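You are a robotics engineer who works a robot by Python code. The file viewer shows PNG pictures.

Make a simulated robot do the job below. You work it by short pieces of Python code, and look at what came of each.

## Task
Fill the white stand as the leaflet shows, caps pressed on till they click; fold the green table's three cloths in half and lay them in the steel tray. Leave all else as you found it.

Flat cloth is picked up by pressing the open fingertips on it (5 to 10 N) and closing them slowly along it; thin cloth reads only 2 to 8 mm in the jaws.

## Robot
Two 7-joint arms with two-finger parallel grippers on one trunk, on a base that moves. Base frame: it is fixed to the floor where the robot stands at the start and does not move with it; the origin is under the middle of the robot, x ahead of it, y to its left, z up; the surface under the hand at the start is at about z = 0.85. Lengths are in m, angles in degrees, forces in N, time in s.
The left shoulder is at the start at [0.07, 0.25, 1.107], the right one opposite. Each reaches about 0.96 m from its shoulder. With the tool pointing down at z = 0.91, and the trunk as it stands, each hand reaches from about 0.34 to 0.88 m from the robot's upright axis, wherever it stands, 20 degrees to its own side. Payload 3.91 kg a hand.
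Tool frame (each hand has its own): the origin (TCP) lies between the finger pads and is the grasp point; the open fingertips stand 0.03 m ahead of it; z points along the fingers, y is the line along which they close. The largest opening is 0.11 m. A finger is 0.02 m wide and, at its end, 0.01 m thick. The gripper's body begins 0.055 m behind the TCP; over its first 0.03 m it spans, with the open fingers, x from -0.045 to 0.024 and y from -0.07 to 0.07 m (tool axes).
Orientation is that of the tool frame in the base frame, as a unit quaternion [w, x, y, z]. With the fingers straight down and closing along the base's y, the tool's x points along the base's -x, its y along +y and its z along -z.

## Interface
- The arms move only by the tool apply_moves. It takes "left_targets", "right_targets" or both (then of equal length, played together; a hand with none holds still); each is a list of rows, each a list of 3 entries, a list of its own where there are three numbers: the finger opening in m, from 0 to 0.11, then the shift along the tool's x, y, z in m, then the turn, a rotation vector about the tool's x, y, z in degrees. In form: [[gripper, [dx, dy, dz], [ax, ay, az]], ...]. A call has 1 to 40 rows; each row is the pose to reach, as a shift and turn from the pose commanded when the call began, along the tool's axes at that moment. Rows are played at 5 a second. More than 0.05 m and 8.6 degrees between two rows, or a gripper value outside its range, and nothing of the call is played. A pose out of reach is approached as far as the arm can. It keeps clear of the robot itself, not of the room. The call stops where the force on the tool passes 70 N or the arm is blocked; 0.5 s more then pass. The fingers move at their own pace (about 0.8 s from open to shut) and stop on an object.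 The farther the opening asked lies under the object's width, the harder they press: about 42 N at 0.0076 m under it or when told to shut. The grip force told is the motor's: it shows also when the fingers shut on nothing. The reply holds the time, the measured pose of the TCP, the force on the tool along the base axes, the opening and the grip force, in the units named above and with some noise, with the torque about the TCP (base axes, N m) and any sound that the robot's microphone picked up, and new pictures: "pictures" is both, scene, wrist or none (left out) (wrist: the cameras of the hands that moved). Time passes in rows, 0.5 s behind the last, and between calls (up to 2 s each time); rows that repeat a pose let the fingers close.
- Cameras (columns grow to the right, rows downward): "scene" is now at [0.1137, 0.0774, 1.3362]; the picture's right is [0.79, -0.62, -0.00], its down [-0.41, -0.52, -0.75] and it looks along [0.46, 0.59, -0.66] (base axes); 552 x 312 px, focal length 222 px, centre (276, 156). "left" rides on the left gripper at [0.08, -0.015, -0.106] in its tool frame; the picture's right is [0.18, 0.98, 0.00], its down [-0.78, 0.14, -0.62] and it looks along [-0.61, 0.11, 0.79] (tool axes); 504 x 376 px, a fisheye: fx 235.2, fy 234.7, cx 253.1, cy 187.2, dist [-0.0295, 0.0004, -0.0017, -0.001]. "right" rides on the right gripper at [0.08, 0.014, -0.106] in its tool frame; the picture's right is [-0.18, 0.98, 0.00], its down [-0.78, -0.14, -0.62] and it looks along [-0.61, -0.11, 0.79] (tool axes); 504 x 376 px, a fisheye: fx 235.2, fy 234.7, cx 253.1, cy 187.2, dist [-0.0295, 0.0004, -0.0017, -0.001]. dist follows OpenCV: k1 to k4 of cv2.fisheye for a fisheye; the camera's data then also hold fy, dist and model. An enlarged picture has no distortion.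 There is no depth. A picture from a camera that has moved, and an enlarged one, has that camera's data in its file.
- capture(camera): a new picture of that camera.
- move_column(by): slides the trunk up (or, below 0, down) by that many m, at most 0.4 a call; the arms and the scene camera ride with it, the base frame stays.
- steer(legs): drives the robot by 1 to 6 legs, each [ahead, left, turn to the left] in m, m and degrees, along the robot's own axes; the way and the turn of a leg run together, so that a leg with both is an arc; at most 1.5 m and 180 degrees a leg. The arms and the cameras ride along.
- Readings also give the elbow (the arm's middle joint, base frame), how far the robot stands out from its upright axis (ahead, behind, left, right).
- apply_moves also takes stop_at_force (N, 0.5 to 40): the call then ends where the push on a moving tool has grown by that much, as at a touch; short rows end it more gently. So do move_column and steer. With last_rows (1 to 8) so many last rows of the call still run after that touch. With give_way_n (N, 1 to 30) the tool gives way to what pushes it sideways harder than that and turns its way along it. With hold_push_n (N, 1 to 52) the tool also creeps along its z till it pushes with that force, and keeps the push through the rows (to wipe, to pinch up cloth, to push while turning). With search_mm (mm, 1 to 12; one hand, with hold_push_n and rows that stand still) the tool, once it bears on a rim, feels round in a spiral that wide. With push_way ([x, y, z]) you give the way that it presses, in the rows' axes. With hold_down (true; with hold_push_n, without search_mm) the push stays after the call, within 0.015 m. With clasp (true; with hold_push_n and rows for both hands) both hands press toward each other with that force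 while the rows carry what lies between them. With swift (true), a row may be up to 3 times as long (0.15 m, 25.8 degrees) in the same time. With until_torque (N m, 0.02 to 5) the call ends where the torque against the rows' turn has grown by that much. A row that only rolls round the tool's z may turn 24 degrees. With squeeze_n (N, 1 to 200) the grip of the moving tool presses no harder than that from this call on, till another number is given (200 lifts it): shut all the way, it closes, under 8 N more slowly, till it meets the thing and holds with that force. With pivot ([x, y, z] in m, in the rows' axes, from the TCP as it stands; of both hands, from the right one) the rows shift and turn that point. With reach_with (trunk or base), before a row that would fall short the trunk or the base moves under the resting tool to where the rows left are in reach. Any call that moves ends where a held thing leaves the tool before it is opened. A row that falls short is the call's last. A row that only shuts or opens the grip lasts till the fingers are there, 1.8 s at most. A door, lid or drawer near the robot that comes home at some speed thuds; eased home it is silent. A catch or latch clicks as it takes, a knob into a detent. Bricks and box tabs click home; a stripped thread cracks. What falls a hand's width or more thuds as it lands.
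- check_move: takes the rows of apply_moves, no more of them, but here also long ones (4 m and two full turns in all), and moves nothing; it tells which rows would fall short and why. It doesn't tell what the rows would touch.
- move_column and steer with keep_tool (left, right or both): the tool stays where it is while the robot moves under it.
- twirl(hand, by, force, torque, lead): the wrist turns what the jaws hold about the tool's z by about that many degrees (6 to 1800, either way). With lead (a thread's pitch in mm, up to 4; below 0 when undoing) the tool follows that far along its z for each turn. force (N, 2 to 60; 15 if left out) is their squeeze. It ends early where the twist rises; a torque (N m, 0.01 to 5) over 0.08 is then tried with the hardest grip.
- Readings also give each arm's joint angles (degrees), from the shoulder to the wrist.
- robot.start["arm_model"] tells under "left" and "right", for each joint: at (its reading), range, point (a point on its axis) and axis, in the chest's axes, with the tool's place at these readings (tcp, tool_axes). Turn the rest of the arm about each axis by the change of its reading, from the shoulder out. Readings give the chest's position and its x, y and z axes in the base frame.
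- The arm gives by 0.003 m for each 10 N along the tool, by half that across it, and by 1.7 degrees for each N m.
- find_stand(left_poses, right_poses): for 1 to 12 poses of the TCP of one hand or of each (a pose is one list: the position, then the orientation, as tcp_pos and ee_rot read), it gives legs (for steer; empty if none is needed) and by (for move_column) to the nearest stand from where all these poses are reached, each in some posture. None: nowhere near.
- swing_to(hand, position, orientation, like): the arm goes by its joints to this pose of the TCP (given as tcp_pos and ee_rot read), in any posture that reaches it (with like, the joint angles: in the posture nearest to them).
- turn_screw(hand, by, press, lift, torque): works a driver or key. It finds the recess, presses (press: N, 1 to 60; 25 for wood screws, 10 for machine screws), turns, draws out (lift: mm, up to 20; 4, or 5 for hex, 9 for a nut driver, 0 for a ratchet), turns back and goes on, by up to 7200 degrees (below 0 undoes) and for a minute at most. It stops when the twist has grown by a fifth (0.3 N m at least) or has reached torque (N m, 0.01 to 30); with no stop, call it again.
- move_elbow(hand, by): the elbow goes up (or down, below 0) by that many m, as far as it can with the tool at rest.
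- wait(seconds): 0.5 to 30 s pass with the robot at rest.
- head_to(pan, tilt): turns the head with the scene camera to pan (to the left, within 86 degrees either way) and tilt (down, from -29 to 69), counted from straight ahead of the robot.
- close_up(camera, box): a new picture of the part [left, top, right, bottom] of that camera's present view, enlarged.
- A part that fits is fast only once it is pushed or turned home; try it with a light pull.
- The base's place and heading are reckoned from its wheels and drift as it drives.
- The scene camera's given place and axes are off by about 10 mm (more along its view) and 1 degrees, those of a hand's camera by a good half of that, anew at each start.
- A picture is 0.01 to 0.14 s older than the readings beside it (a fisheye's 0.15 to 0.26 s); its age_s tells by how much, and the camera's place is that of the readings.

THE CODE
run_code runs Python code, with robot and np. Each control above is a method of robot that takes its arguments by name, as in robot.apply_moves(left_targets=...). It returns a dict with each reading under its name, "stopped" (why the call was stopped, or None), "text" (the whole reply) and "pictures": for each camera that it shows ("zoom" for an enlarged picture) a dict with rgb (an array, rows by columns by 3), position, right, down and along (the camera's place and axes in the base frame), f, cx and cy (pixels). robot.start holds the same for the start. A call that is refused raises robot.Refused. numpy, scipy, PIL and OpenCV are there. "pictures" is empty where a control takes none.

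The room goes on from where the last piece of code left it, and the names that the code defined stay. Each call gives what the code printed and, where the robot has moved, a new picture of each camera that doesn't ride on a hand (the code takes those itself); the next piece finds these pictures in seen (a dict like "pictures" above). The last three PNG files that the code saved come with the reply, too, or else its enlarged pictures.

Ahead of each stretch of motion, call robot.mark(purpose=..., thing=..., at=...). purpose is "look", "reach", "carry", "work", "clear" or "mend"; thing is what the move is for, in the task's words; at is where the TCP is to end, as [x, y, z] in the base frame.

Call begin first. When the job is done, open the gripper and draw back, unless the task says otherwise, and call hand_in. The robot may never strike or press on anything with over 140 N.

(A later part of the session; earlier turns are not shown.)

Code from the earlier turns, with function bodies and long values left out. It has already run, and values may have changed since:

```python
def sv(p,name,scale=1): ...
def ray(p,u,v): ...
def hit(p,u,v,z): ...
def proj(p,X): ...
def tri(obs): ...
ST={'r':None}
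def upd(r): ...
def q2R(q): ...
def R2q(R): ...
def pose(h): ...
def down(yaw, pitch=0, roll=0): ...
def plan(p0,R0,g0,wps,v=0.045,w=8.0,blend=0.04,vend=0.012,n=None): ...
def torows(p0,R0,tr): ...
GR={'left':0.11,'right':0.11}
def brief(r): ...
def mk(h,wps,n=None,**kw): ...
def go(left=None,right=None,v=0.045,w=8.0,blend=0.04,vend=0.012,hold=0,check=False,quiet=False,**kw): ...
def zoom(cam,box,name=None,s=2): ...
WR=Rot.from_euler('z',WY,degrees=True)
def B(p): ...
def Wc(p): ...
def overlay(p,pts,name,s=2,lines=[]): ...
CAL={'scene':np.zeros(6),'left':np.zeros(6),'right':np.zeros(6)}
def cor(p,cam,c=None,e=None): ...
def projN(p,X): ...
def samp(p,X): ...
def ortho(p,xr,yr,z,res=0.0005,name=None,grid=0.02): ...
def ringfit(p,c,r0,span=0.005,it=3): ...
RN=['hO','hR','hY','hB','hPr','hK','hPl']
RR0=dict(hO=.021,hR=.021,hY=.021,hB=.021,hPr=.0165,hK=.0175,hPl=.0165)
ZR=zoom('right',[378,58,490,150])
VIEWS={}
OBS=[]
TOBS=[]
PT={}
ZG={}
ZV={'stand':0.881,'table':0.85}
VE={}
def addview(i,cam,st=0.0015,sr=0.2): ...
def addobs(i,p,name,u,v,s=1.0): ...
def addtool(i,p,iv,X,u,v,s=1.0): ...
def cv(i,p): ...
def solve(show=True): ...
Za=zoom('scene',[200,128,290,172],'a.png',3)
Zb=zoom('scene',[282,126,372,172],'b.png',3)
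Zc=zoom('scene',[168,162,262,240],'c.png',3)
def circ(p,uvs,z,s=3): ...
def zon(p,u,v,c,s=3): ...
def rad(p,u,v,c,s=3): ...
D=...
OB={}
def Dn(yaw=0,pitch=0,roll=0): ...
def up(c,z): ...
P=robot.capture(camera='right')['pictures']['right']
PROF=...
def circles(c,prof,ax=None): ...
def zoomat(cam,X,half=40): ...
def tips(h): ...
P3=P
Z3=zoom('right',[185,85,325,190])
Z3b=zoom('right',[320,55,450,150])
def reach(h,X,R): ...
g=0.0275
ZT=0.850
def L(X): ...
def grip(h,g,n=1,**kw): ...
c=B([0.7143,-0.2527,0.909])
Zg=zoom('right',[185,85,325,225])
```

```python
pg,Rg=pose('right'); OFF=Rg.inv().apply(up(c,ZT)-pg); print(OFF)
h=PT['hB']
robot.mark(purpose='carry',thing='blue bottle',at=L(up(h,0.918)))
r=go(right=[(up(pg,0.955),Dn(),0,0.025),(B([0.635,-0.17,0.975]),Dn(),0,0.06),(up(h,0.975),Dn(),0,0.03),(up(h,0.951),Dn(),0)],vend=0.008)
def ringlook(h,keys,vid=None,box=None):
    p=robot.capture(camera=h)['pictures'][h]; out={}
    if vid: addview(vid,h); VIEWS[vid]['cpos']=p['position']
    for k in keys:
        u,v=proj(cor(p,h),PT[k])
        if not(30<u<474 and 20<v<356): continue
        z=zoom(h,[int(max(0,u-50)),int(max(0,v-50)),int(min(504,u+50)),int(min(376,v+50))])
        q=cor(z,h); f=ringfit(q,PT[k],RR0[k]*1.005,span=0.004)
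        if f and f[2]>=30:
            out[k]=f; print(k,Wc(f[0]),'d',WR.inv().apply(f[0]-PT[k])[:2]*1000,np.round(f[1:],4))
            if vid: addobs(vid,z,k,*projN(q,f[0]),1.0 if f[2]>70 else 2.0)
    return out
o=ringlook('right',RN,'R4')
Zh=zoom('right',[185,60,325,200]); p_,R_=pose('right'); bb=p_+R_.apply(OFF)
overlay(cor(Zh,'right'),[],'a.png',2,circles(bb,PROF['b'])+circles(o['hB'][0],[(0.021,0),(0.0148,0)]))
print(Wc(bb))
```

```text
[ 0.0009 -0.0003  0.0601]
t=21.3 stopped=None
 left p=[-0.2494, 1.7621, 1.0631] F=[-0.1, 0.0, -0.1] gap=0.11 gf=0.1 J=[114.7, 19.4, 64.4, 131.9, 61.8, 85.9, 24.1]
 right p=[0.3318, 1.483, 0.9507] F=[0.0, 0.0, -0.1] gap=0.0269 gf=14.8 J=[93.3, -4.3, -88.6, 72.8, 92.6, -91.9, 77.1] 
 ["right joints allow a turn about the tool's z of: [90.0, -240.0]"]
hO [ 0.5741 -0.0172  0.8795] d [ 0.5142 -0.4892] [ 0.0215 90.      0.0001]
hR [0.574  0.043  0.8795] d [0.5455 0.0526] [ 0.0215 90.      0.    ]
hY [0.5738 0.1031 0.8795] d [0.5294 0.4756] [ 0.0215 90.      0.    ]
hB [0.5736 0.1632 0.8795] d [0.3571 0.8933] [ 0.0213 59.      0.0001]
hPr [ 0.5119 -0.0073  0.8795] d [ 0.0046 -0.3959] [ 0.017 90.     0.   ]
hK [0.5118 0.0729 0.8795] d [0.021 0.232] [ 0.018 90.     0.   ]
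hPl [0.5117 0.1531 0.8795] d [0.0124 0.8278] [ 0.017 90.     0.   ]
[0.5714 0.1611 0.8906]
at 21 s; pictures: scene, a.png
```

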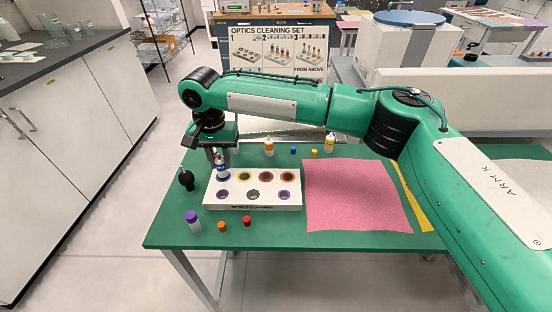

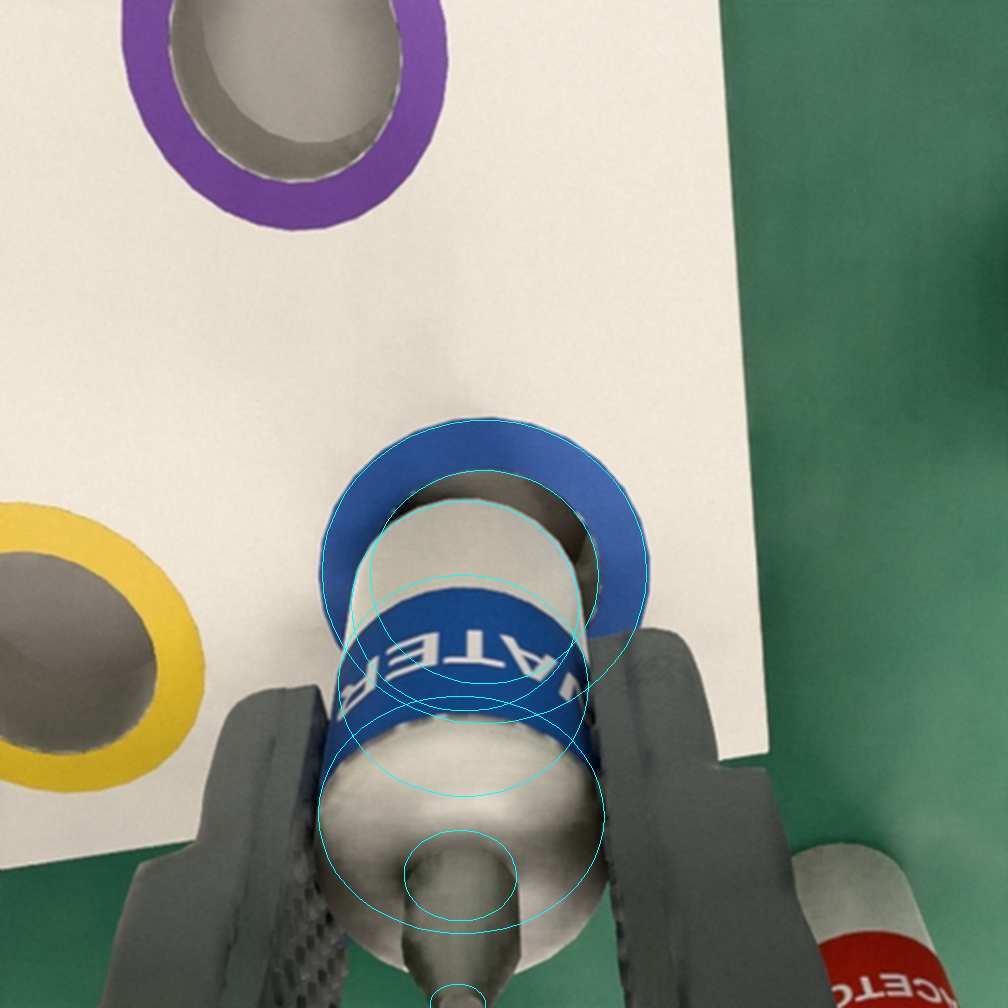

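```python
r0=robot.capture(camera='right'); print(r0.keys(), r0['pictures']['right']['position'], Zh['position'])
p_,R_=pose('right'); print(Wc(p_), np.degrees(WR.inv().apply((R_*Dn().inv()).as_rotvec())))
print('cam in tool',R_.inv().apply(Zh['position']-p_), pose('right')[1].inv().apply(r0['pictures']['right']['position']-p_))
```

```text
dict_keys(['stopped', 'text', 'taken', 'pictures']) [0.2503 1.4768 1.057 ] [0.2503 1.4768 1.057 ]
[0.5722 0.1615 0.9507] [-0.014  -0.1138  0.25  ]
cam in tool [ 0.0803  0.014  -0.1065] [ 0.0803  0.014  -0.1065]
at 21 s; pictures: none, as the robot has not moved
```

```python
def rel(h,ds,g=None,**kw):
    # ds: list of W-frame shifts from the commanded pose
    p0,R0=pose(h); g=GR[h] if g is None else g
    gs=g if isinstance(g,(list,tuple)) else [g]*len(ds)
    rows=[[float(gg),[float(a) for a in R0.inv().apply(WR.apply(d))],[0,0,0]] for d,gg in zip(ds,gs)]
    r=upd(robot.apply_moves(**{h+'_targets':rows},**kw)); GR[h]=gs[-1]; brief(r); print(' W',Wc(pose(h)[0])); return r
dx,dy=0.0015,0.002
r=rel('right',[[dx,dy,-0.004]]+[[dx,dy,-z] for z in np.arange(0.008,0.037,0.004)],stop_at_force=4)
Zh=zoom('right',[185,60,325,200],'a.png')
```

```text
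t=23.8 stopped=stopped in row 9 (right hand): the force on the tool changed by as much as was asked; the commanded pose now lies on the row's line, as far along as the tool got
 left p=[-0.2492, 1.7621, 1.0631] F=[-0.2, -0.1, 0.0] gap=0.11 gf=0.0 J=[114.7, 19.4, 64.4, 131.9, 61.8, 85.9, 24.1]
 right p=[0.333, 1.4857, 0.918] F=[-0.1, -0.1, 0.4] gap=0.0269 gf=15.4 J=[90.5, -4.7, -90.0, 72.3, 90.3, -89.9, 76.8] 
 ["right joints allow a turn about the tool's z of: [90.0, -240.0]", "stopped in row 9 (right hand): the force on the tool changed by as much as was asked; the commanded pose now lies on the row's line, as far along as the tool got"]
 W [0.574  0.1638 0.918 ]
at 24 s; pictures: scene, a.png
```

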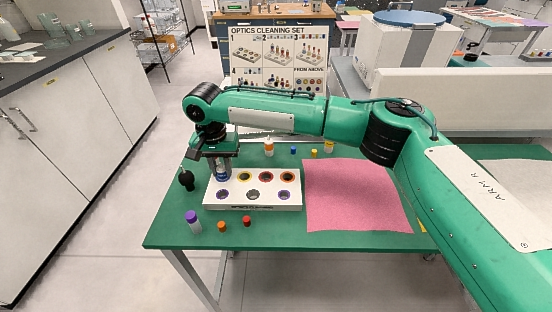

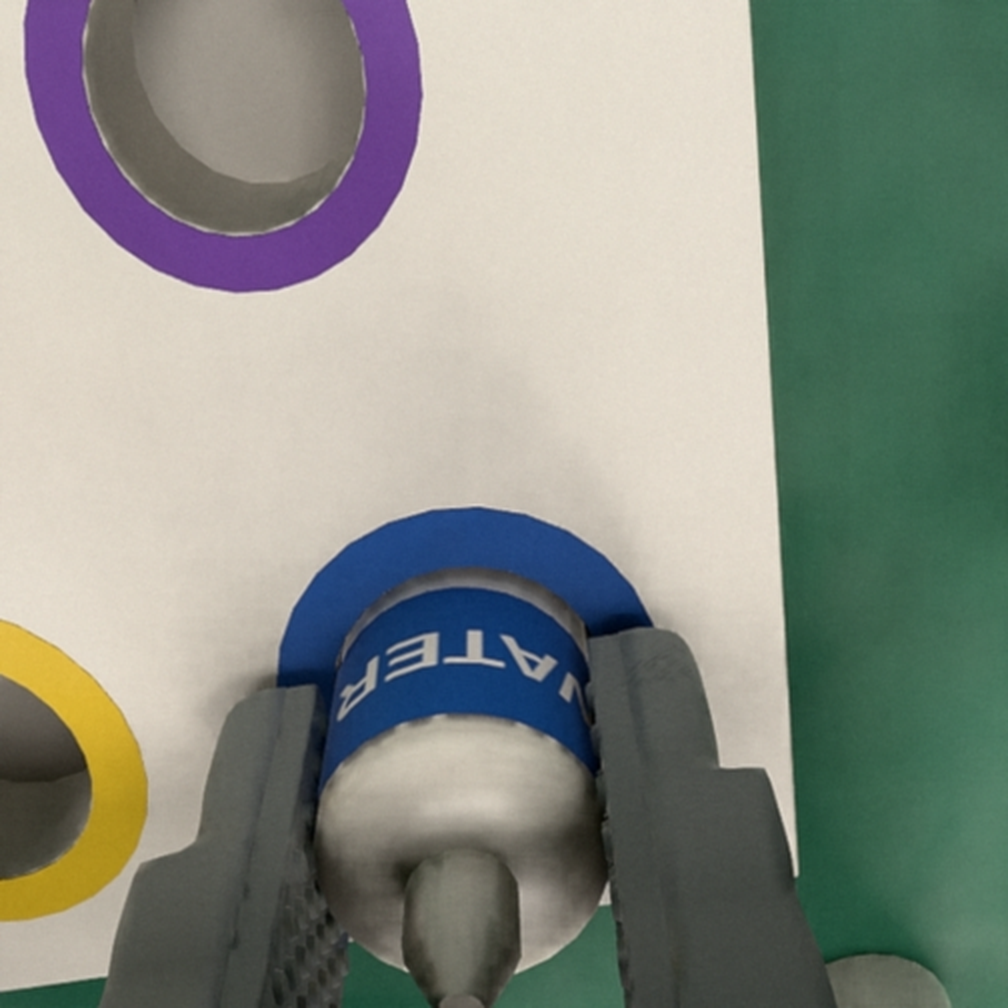

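```python
solve(False); print(ZV); print({k:Wc(PT[k]) for k in RN}); print(CAL['right'][:3]*1000,np.degrees(CAL['right'][3:]))
for v in VE: print(v,WR.inv().apply(VE[v][:3])*1000,np.degrees(WR.inv().apply(VE[v][3:])))
SEAT={'B':pose('right')[0].copy()}
def release_to(h,nxt,g1,g2,zc,thing,thing2,at,Rn=None,mid=None):
    p_,R_=pose(h); Rn=Dn() if Rn is None else Rn
    robot.mark(purpose='clear',thing=thing,at=L(up(p_,zc)))
    r=upd(robot.apply_moves(**{h+'_targets':[[g1,[0,0,0],[0,0,0]]]})); GR[h]=g1
    robot.mark(purpose='reach',thing=thing2,at=L(at))
    wp=[(up(p_,zc),R_,g1,0.018)]+(mid or [])+[(nxt,Rn,g2)]
    return go(**{h:wp},v=0.04,vend=0.01)
c=OB['bR']
r=release_to('right',up(c,0.975),0.045,0.048,0.992,'blue bottle','red bottle',up(c,0.909))
Zg=zoom('right',[200,85,305,190]); overlay(cor(Zg,'right'),[],'a.png',2,circles(c,PROF['b']))
```

```text
{'stand': np.float64(0.8796691752865491), 'table': np.float64(0.8513437162235715), 'btop': np.float64(0.9250167673615075), 'ctop': np.float64(0.8720141748989483), 'ttop': np.float64(0.9146303631670825), 'ktop': np.float64(0.9005085775622488)}
{'hO': array([ 0.5736, -0.0162,  0.8797]), 'hR': array([0.5735, 0.0435, 0.8797]), 'hY': array([0.5734, 0.1033, 0.8797]), 'hB': array([0.5732, 0.1631, 0.8797]), 'hPr': array([ 0.5119, -0.0065,  0.8797]), 'hK': array([0.5117, 0.0733, 0.8797]), 'hPl': array([0.5116, 0.153 , 0.8797])}
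[1.9505 0.2328 2.9068] [0.0977 0.3557 0.185 ]
S2 [ 0.0297 -0.0194  0.0164] [0.0025 0.0008 0.0037]
R2 [ 0.6067  0.1903 -0.4685] [ 0.1533 -0.0712  0.0208]
R3 [-0.9256  0.1903  0.917 ] [-0.0383  0.0682 -0.0721]
R4 [ 0.0181 -0.1958 -0.5779] [ 0.019   0.0171 -0.0109]
t=26.1 stopped=None
 left p=[-0.2492, 1.7621, 1.0631] F=[0.0, -0.2, -0.2] gap=0.11 gf=0.2 J=[114.7, 19.3, 64.4, 132.0, 61.8, 85.8, 24.0]
 right p=[0.4027, 1.5499, 0.9749] F=[-0.2, -0.3, 0.3] gap=0.0479 gf=0.0 J=[95.0, -19.6, -87.3, 37.7, 92.0, -94.3, 57.8] 
 ["right joints allow a turn about the tool's z of: [110.0, -220.0]"]
at 26 s; pictures: scene, a.png
```

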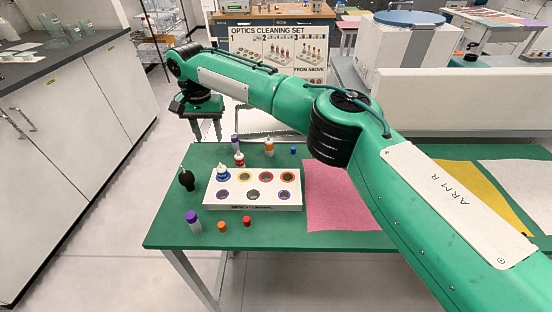

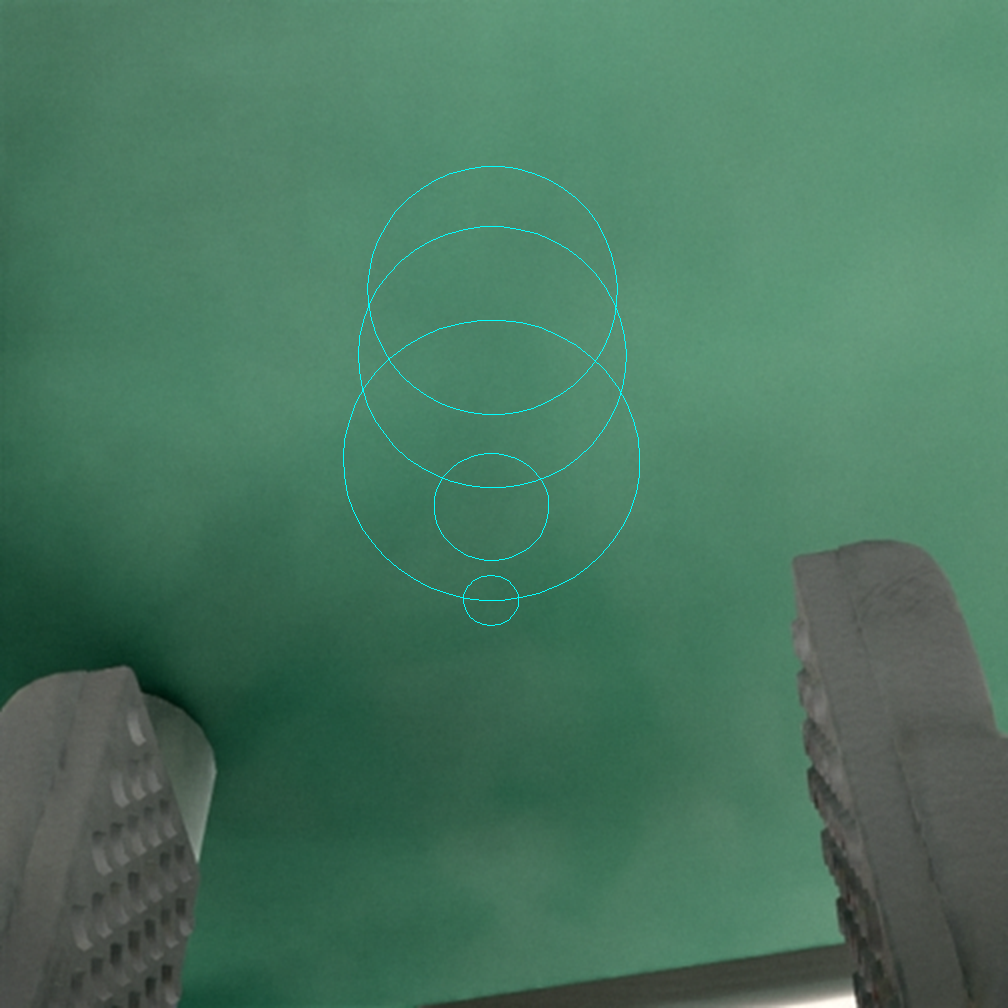

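```python
print(r['text'])
Zs=zoom('scene',[165,125,375,243]); 
ln=[]
for k in OB: ln+=circles(OB[k],PROF['k' if k=='bl' else k[0]])
overlay(cor(Zs,'scene'),[PT[k] for k in RN],'a.png',3,ln)
P=robot.capture(camera='right')['pictures']['right']; sv(P,'b.png',3)
```

```text
t: 26.1
left_tcp_pos: [-0.2492, 1.7621, 1.0631]
left_ee_rot: [-0.005, -0.12, 0.993, 0.0]
left_ft_force: [0.0, -0.2, -0.2]
left_wrist_torque: [0.03, 0.0, 0.0]
left_finger_gap: 0.11
left_finger_force: 0.2
left_joint angles: [114.7, 19.3, 64.4, 132.0, 61.8, 85.8, 24.0]
left_elbow: [0.1101, 1.6751, 1.2699]
right_tcp_pos: [0.4027, 1.5499, 0.9749]
right_ee_rot: [-0.002, -0.12, 0.993, -0.001]
right_ft_force: [-0.2, -0.3, 0.3]
right_wrist_torque: [0.05, -0.03, 0.0]
right_finger_gap: 0.0479
right_finger_force: 0.0
right_joint angles: [95.0, -19.6, -87.3, 37.7, 92.0, -94.3, 57.8]
right_elbow: [0.2649, 1.203, 1.139]
right joints allow a turn about the tool's z of: [110.0, -220.0]
trunk travel left (down, up): [-0.541, 0.399]
robot x, y, heading: [-0.1843, 1.1878, 14.0]
stands out: [0.71, 0.29, 0.64, 0.32]
chest position: [-0.1808, 1.193, 1.106]
chest axes: [[0.9698, 0.244, -0.0037], [-0.2441, 0.9698, -0.0023], [0.003, 0.0032, 1.0]]
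head pan, tilt: [0.0, 42.1]
at 26 s; pictures: a.png, b.png
```

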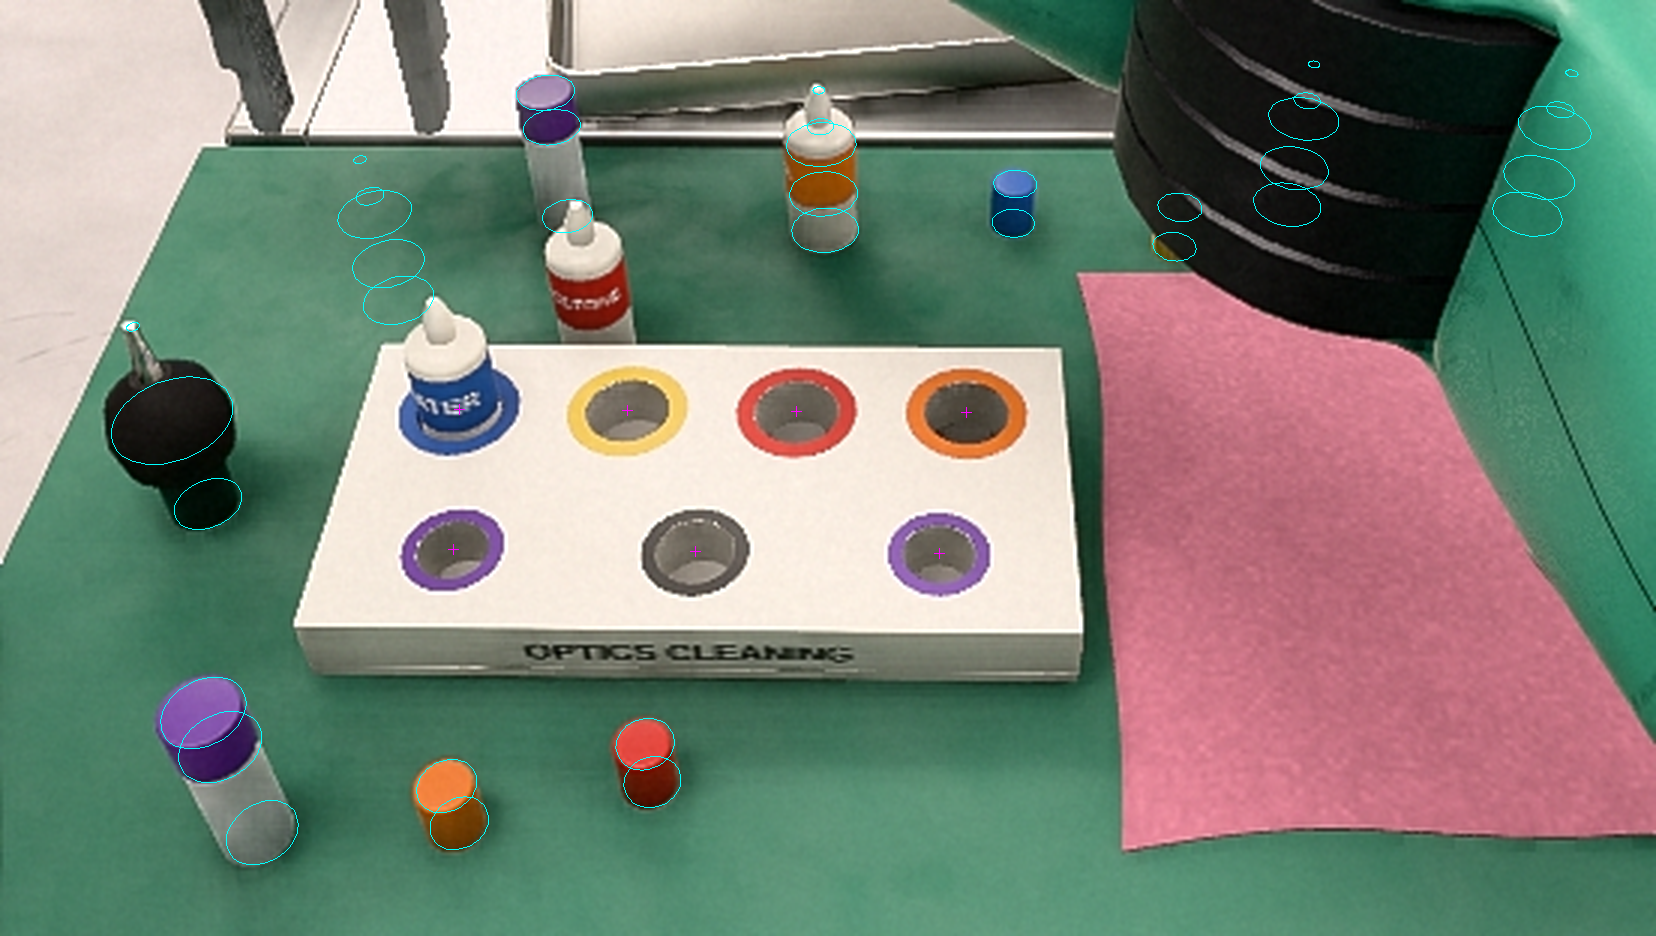

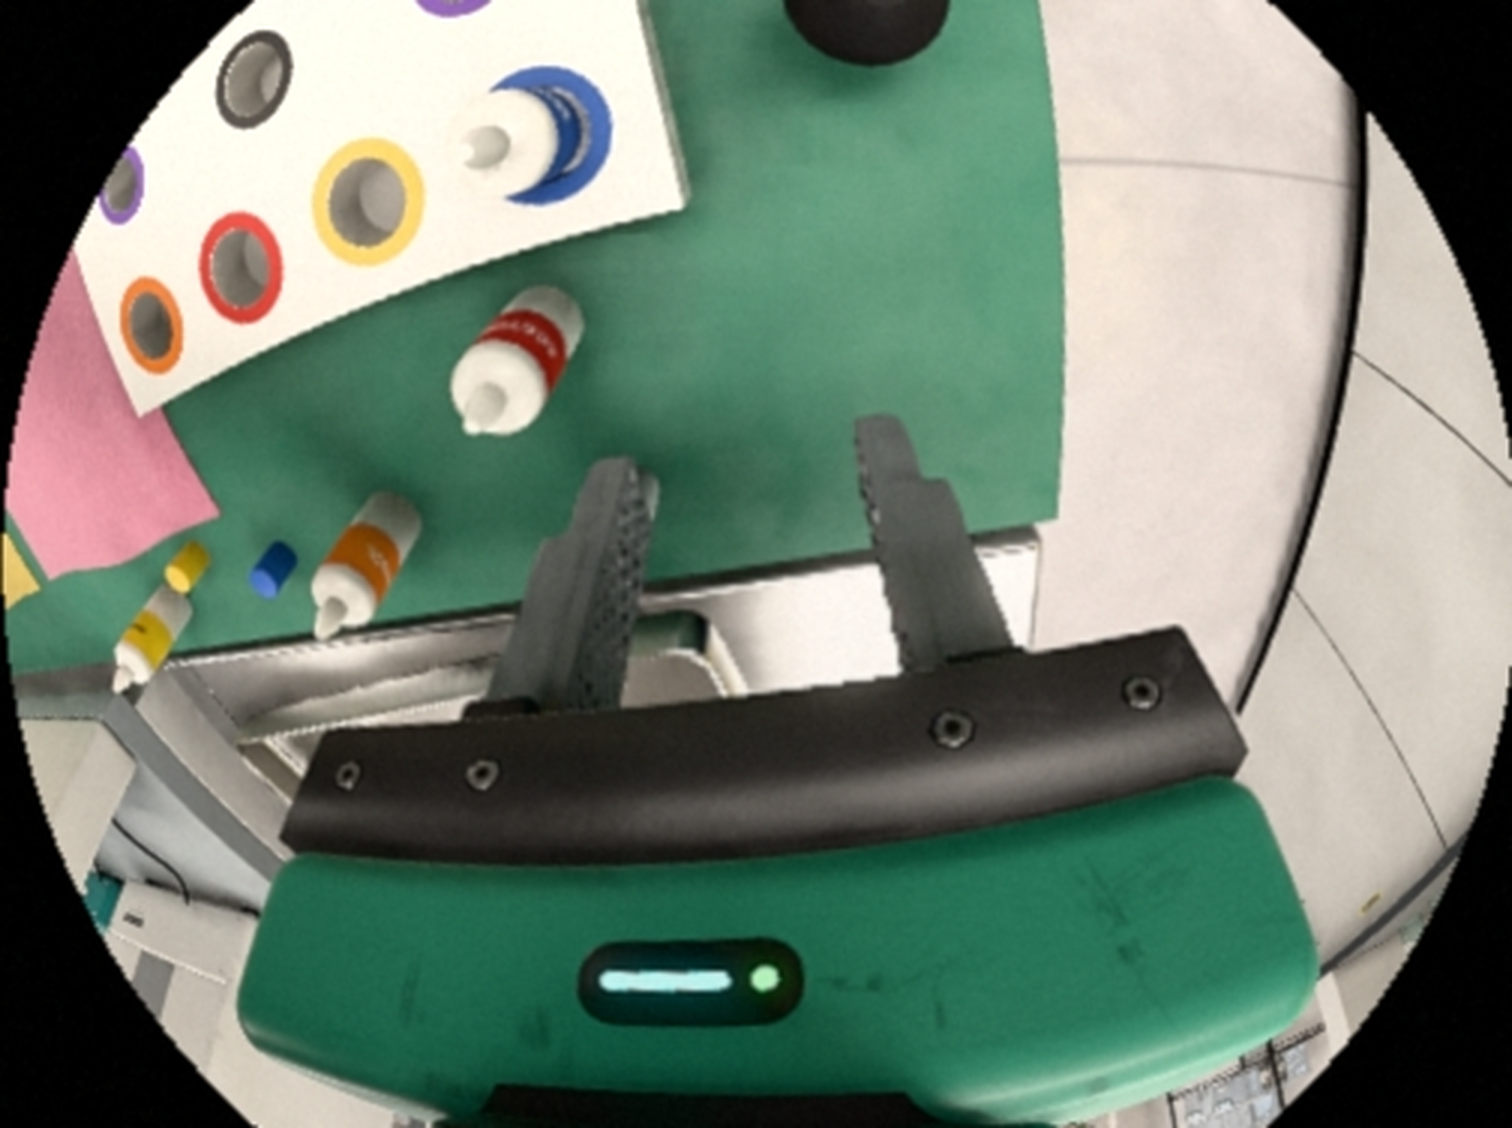

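```python
X,e=tri([(cor(Zs,'scene'),575/3,205/3),(cor(P,'right'),470/3,426/3)]); print(Wc(X),e)
o=ringlook('right',['hO','hR','hY','hK'],'R5')
OB['bR']=up(X,ZT)
Zg=zoom('right',[130,80,215,165]); overlay(cor(Zg,'right'),[],'a.png',2,circles(OB['bR'],PROF['b']))
```

```text
[0.6467 0.1299 0.9104] [0.0012606126916581903, 0.0012606126916578973]
hO [ 0.574  -0.0138  0.8797] d [0.4205 2.4467] [ 0.0213 90.      0.0001]
hR [0.5739 0.0459 0.8797] d [0.3671 2.3284] [ 0.0212 90.      0.    ]
hY [0.5737 0.1055 0.8797] d [0.3248 2.1393] [ 0.0213 90.      0.    ]
hK [0.5121 0.0754 0.8797] d [0.391  2.1838] [ 0.0178 90.      0.    ]
at 26 s; pictures: a.png
```

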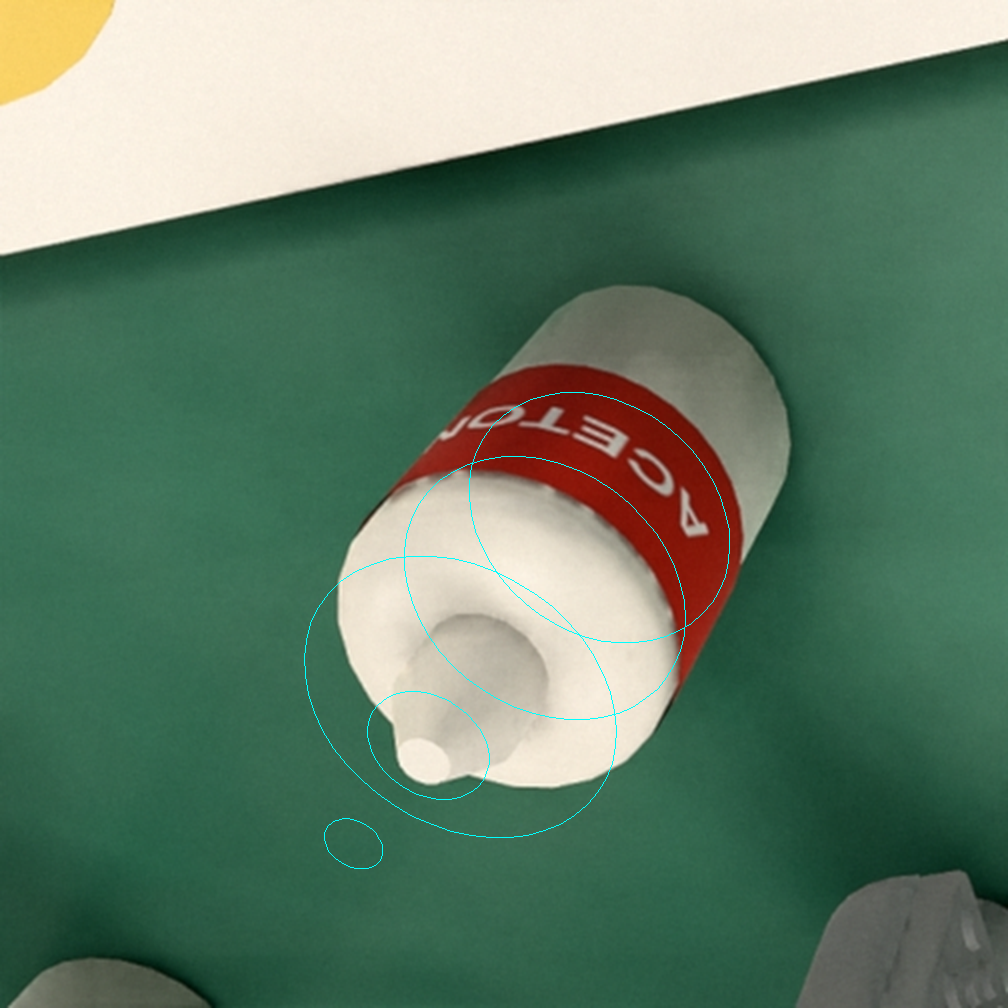

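```python
print(Wc(hit(cor(Zg,'right'),424/2,760/2,0.925)), Wc(hit(cor(Zs,'scene'),575/3,205/3,0.925)),Wc(hit(cor(P,'right'),470/3,426/3,0.925)))
c=up(hit(cor(Zg,'right'),424/2,760/2,0.925),ZT)
Zg=zoom('right',[130,80,215,165]); overlay(cor(Zg,'right'),[],'a.png',2,circles(c,PROF['b']))
Zs=zoom('scene',[205,135,285,180]); overlay(cor(Zs,'scene'),[],'b.png',2.5,circles(c,PROF['b']))
```

```text
[0.6403 0.1395 0.925 ] [0.6316 0.125  0.925 ] [0.6399 0.1391 0.925 ]
at 26 s; pictures: a.png, b.png
```

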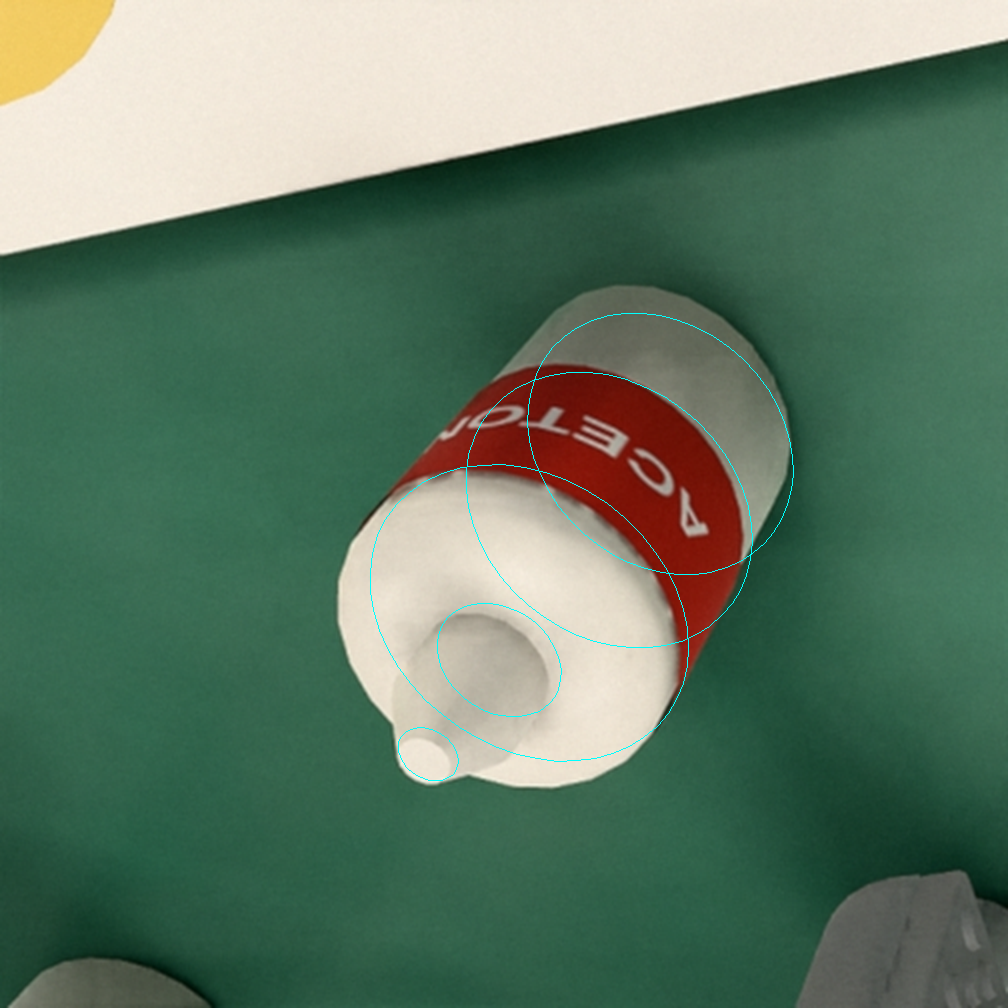

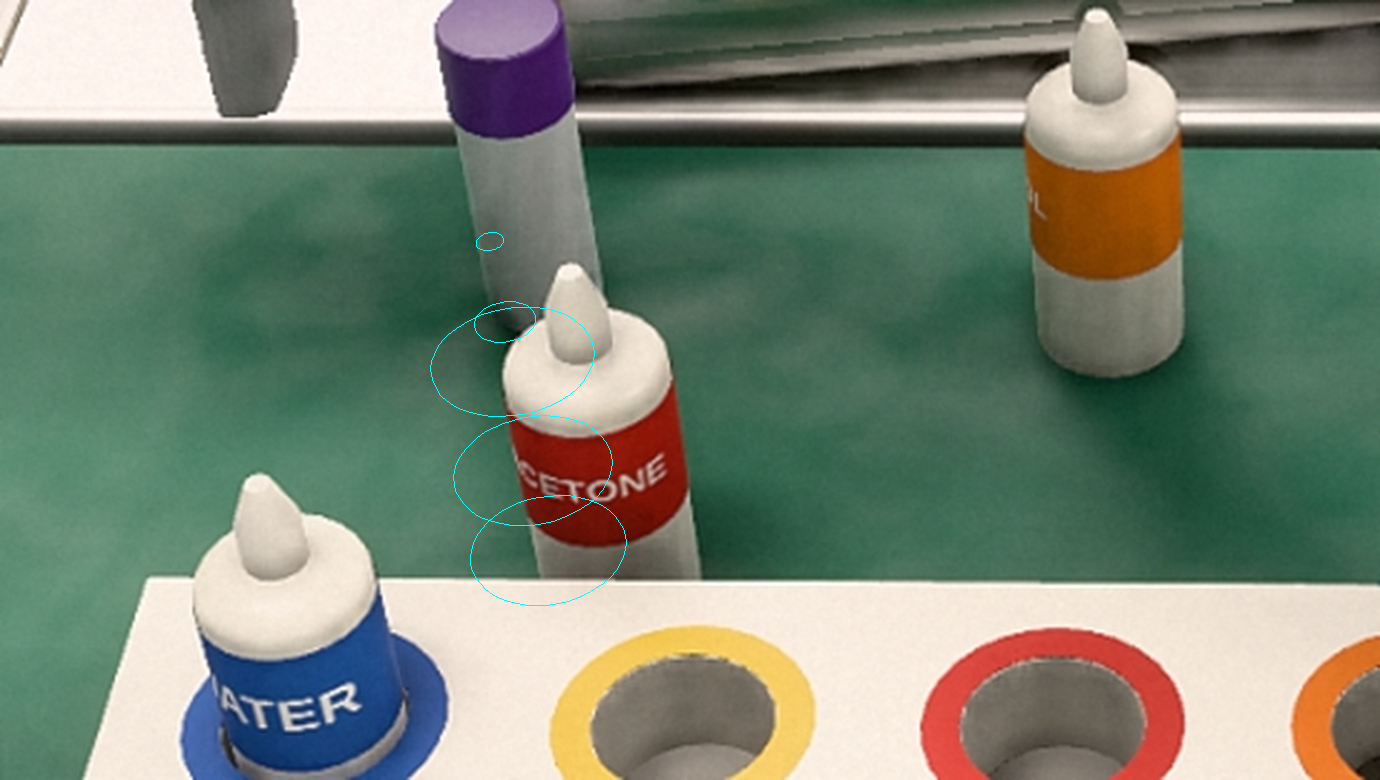

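```python
r=upd(robot.wait(seconds=1.0)); brief(r)
Zg=zoom('right',[110,70,215,175]); overlay(cor(Zg,'right'),[],'a.png',2,circles(c,PROF['b']))
Zs=zoom('scene',[205,135,285,180]); overlay(cor(Zs,'scene'),[],'b.png',2.5,circles(c,PROF['b']))
```

```text
t=27.4 stopped=None
 left p=[-0.2493, 1.7621, 1.0631] F=[-0.1, -0.2, -0.2] gap=0.11 gf=0.2 J=[114.7, 19.4, 64.4, 132.0, 61.8, 85.8, 24.1]
 right p=[0.4031, 1.5502, 0.9749] F=[0.0, -0.2, 0.0] gap=0.0479 gf=0.0 J=[95.0, -19.7, -87.3, 37.6, 91.9, -94.2, 57.8] 
 []
at 27 s; pictures: scene, a.png, b.png
```

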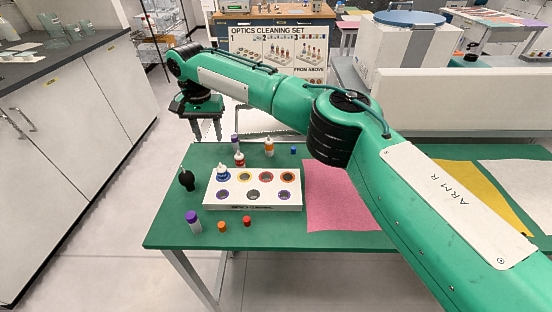

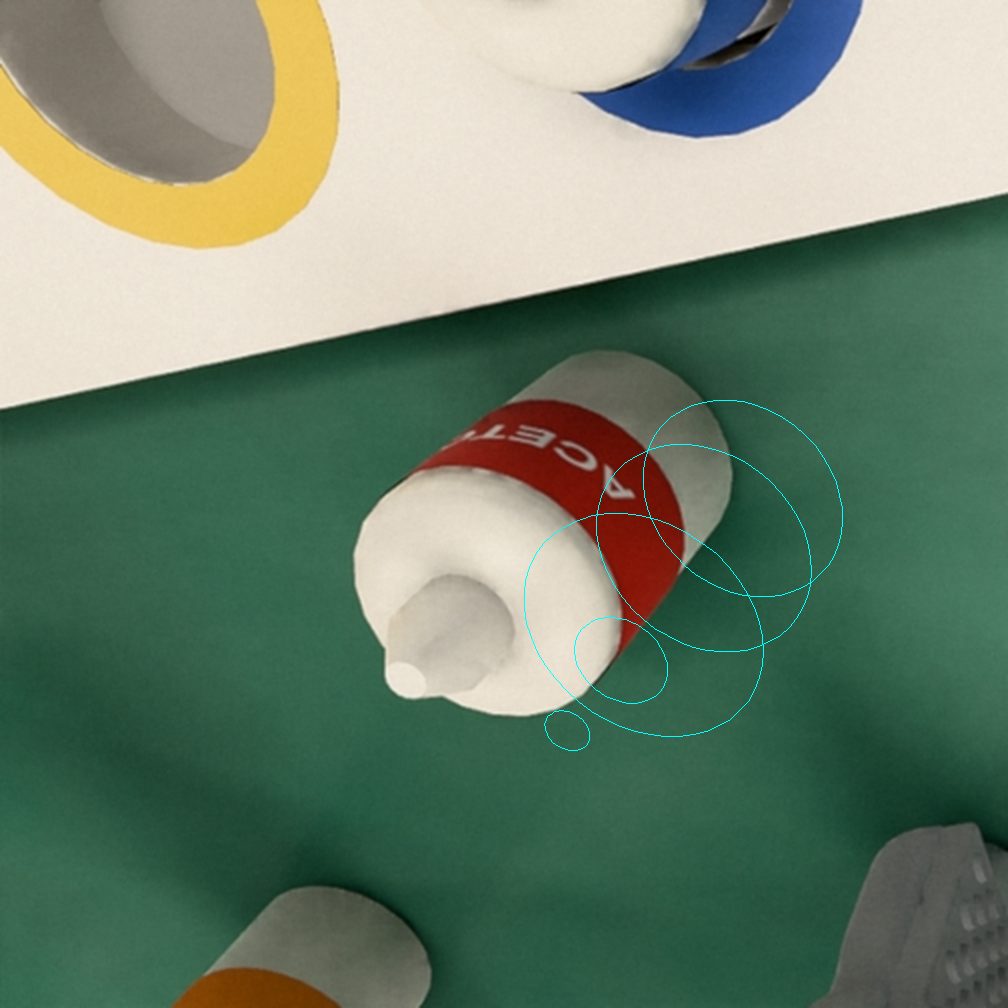

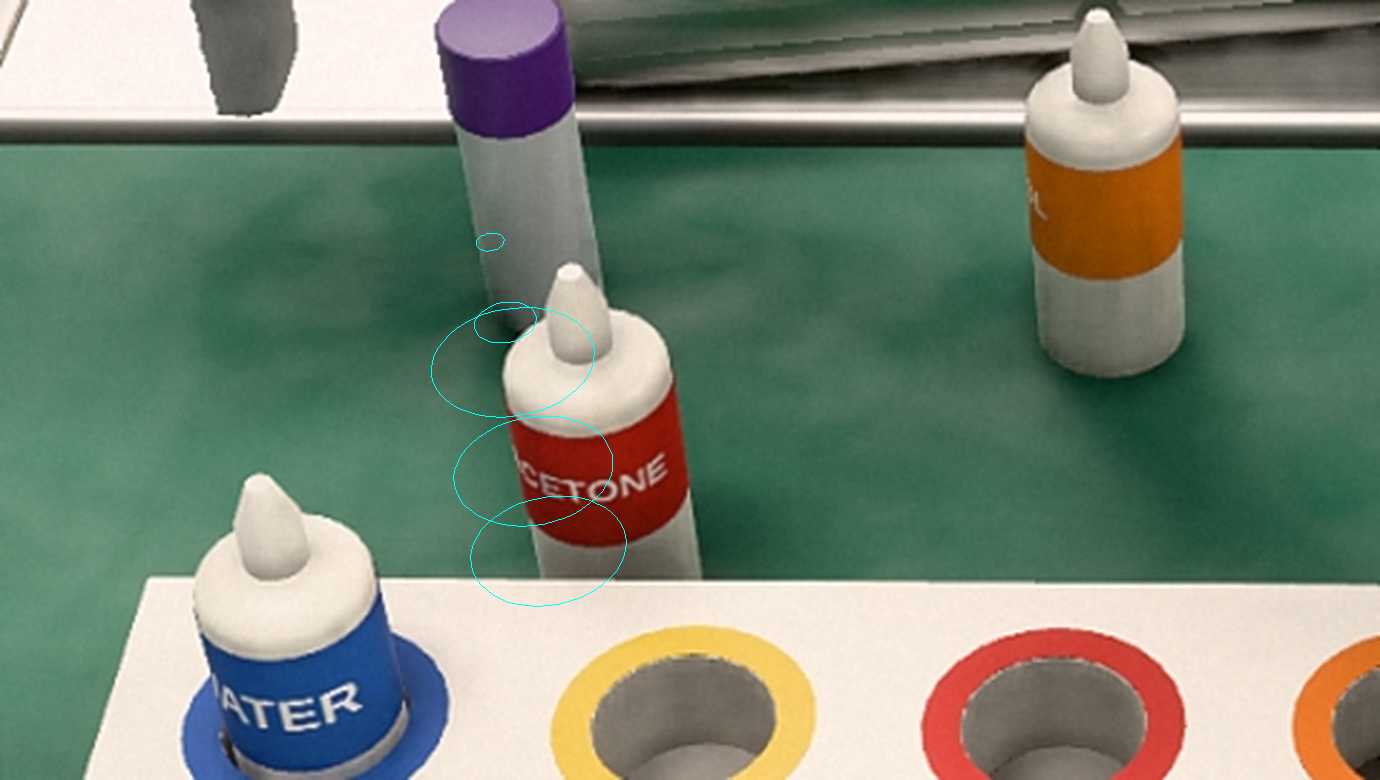

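```python
a=hit(cor(Zg,'right'),405/2,680/2,0.925); b=hit(cor(Zs,'scene'),570/2.5,271/2.5,0.925); print(Wc(a),Wc(b))
OBS[:]=[o for o in OBS if o[0]!='R5']
o=ringlook('right',['hO','hR','hY','hK'],'R5')
OB['bR']=up(a,ZT)
```

```text
[0.6315 0.1261 0.925 ] [0.632  0.1247 0.925 ]
hO [ 0.574  -0.0142  0.8797] d [0.383  2.0038] [ 0.0213 90.      0.0001]
hR [0.5738 0.0454 0.8797] d [0.2549 1.879 ] [ 0.0213 90.      0.0001]
hY [0.5736 0.1051 0.8797] d [0.2527 1.7674] [ 0.0213 90.      0.    ]
hK [0.512  0.075  0.8797] d [0.3133 1.7601] [ 0.0179 90.      0.0001]
at 27 s; pictures: 117_zoom.png, 118_zoom.png, 119_zoom.png
```

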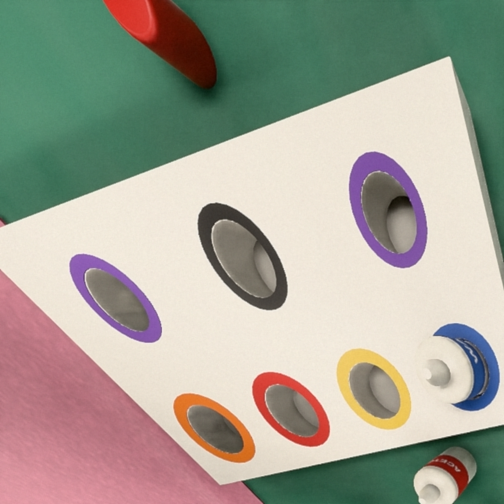

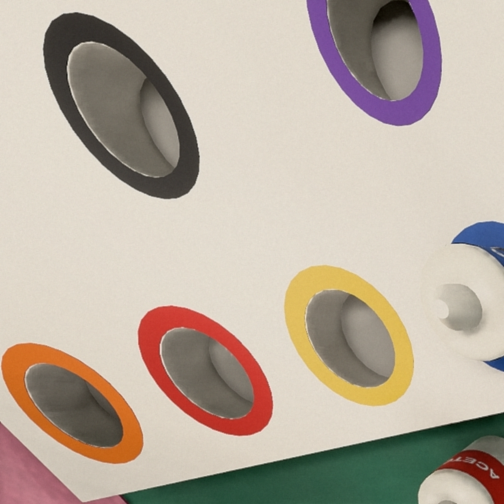

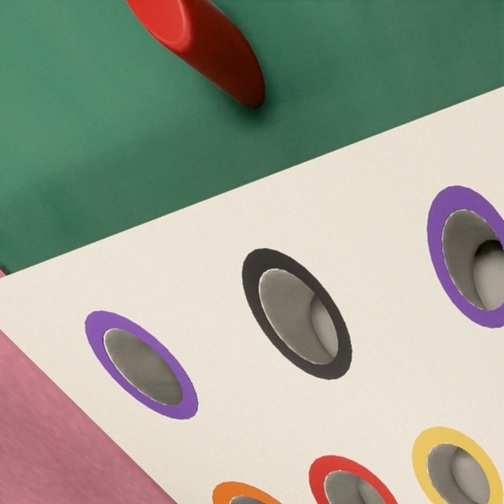

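```python
c=B([0.6318,0.1255,0.909]); OB['bR']=up(c,ZT)
PROF['b']=[(0.0139,0.001),(0.0139,0.023),(0.0139,0.0495),(0.0052,0.0585),(0.0018,0.075)]
robot.mark(purpose='reach',thing='red bottle',at=L(c))
go(right=[(up(c,0.975),Dn(),0.048,0.012),(c,Dn(),0.045)],v=0.03,vend=0.006)
Zg=zoom('right',[185,85,325,225]); overlay(cor(Zg,'right'),tips('right'),'a.png',2,circles(up(c,ZT),PROF['b']))
```

```text
t=29.1 stopped=None
 left p=[-0.2493, 1.7621, 1.0631] F=[0.0, -0.1, 0.1] gap=0.11 gf=0.1 J=[114.7, 19.4, 64.6, 131.9, 61.9, 85.8, 24.1]
 right p=[0.3989, 1.4622, 0.909] F=[-0.1, -0.1, 0.4] gap=0.0448 gf=0.0 J=[89.1, -2.2, -89.4, 65.5, 88.7, -90.0, 67.7] 
 ["right joints allow a turn about the tool's z of: [100.0, -240.0]"]
at 29 s; pictures: scene, a.png
```

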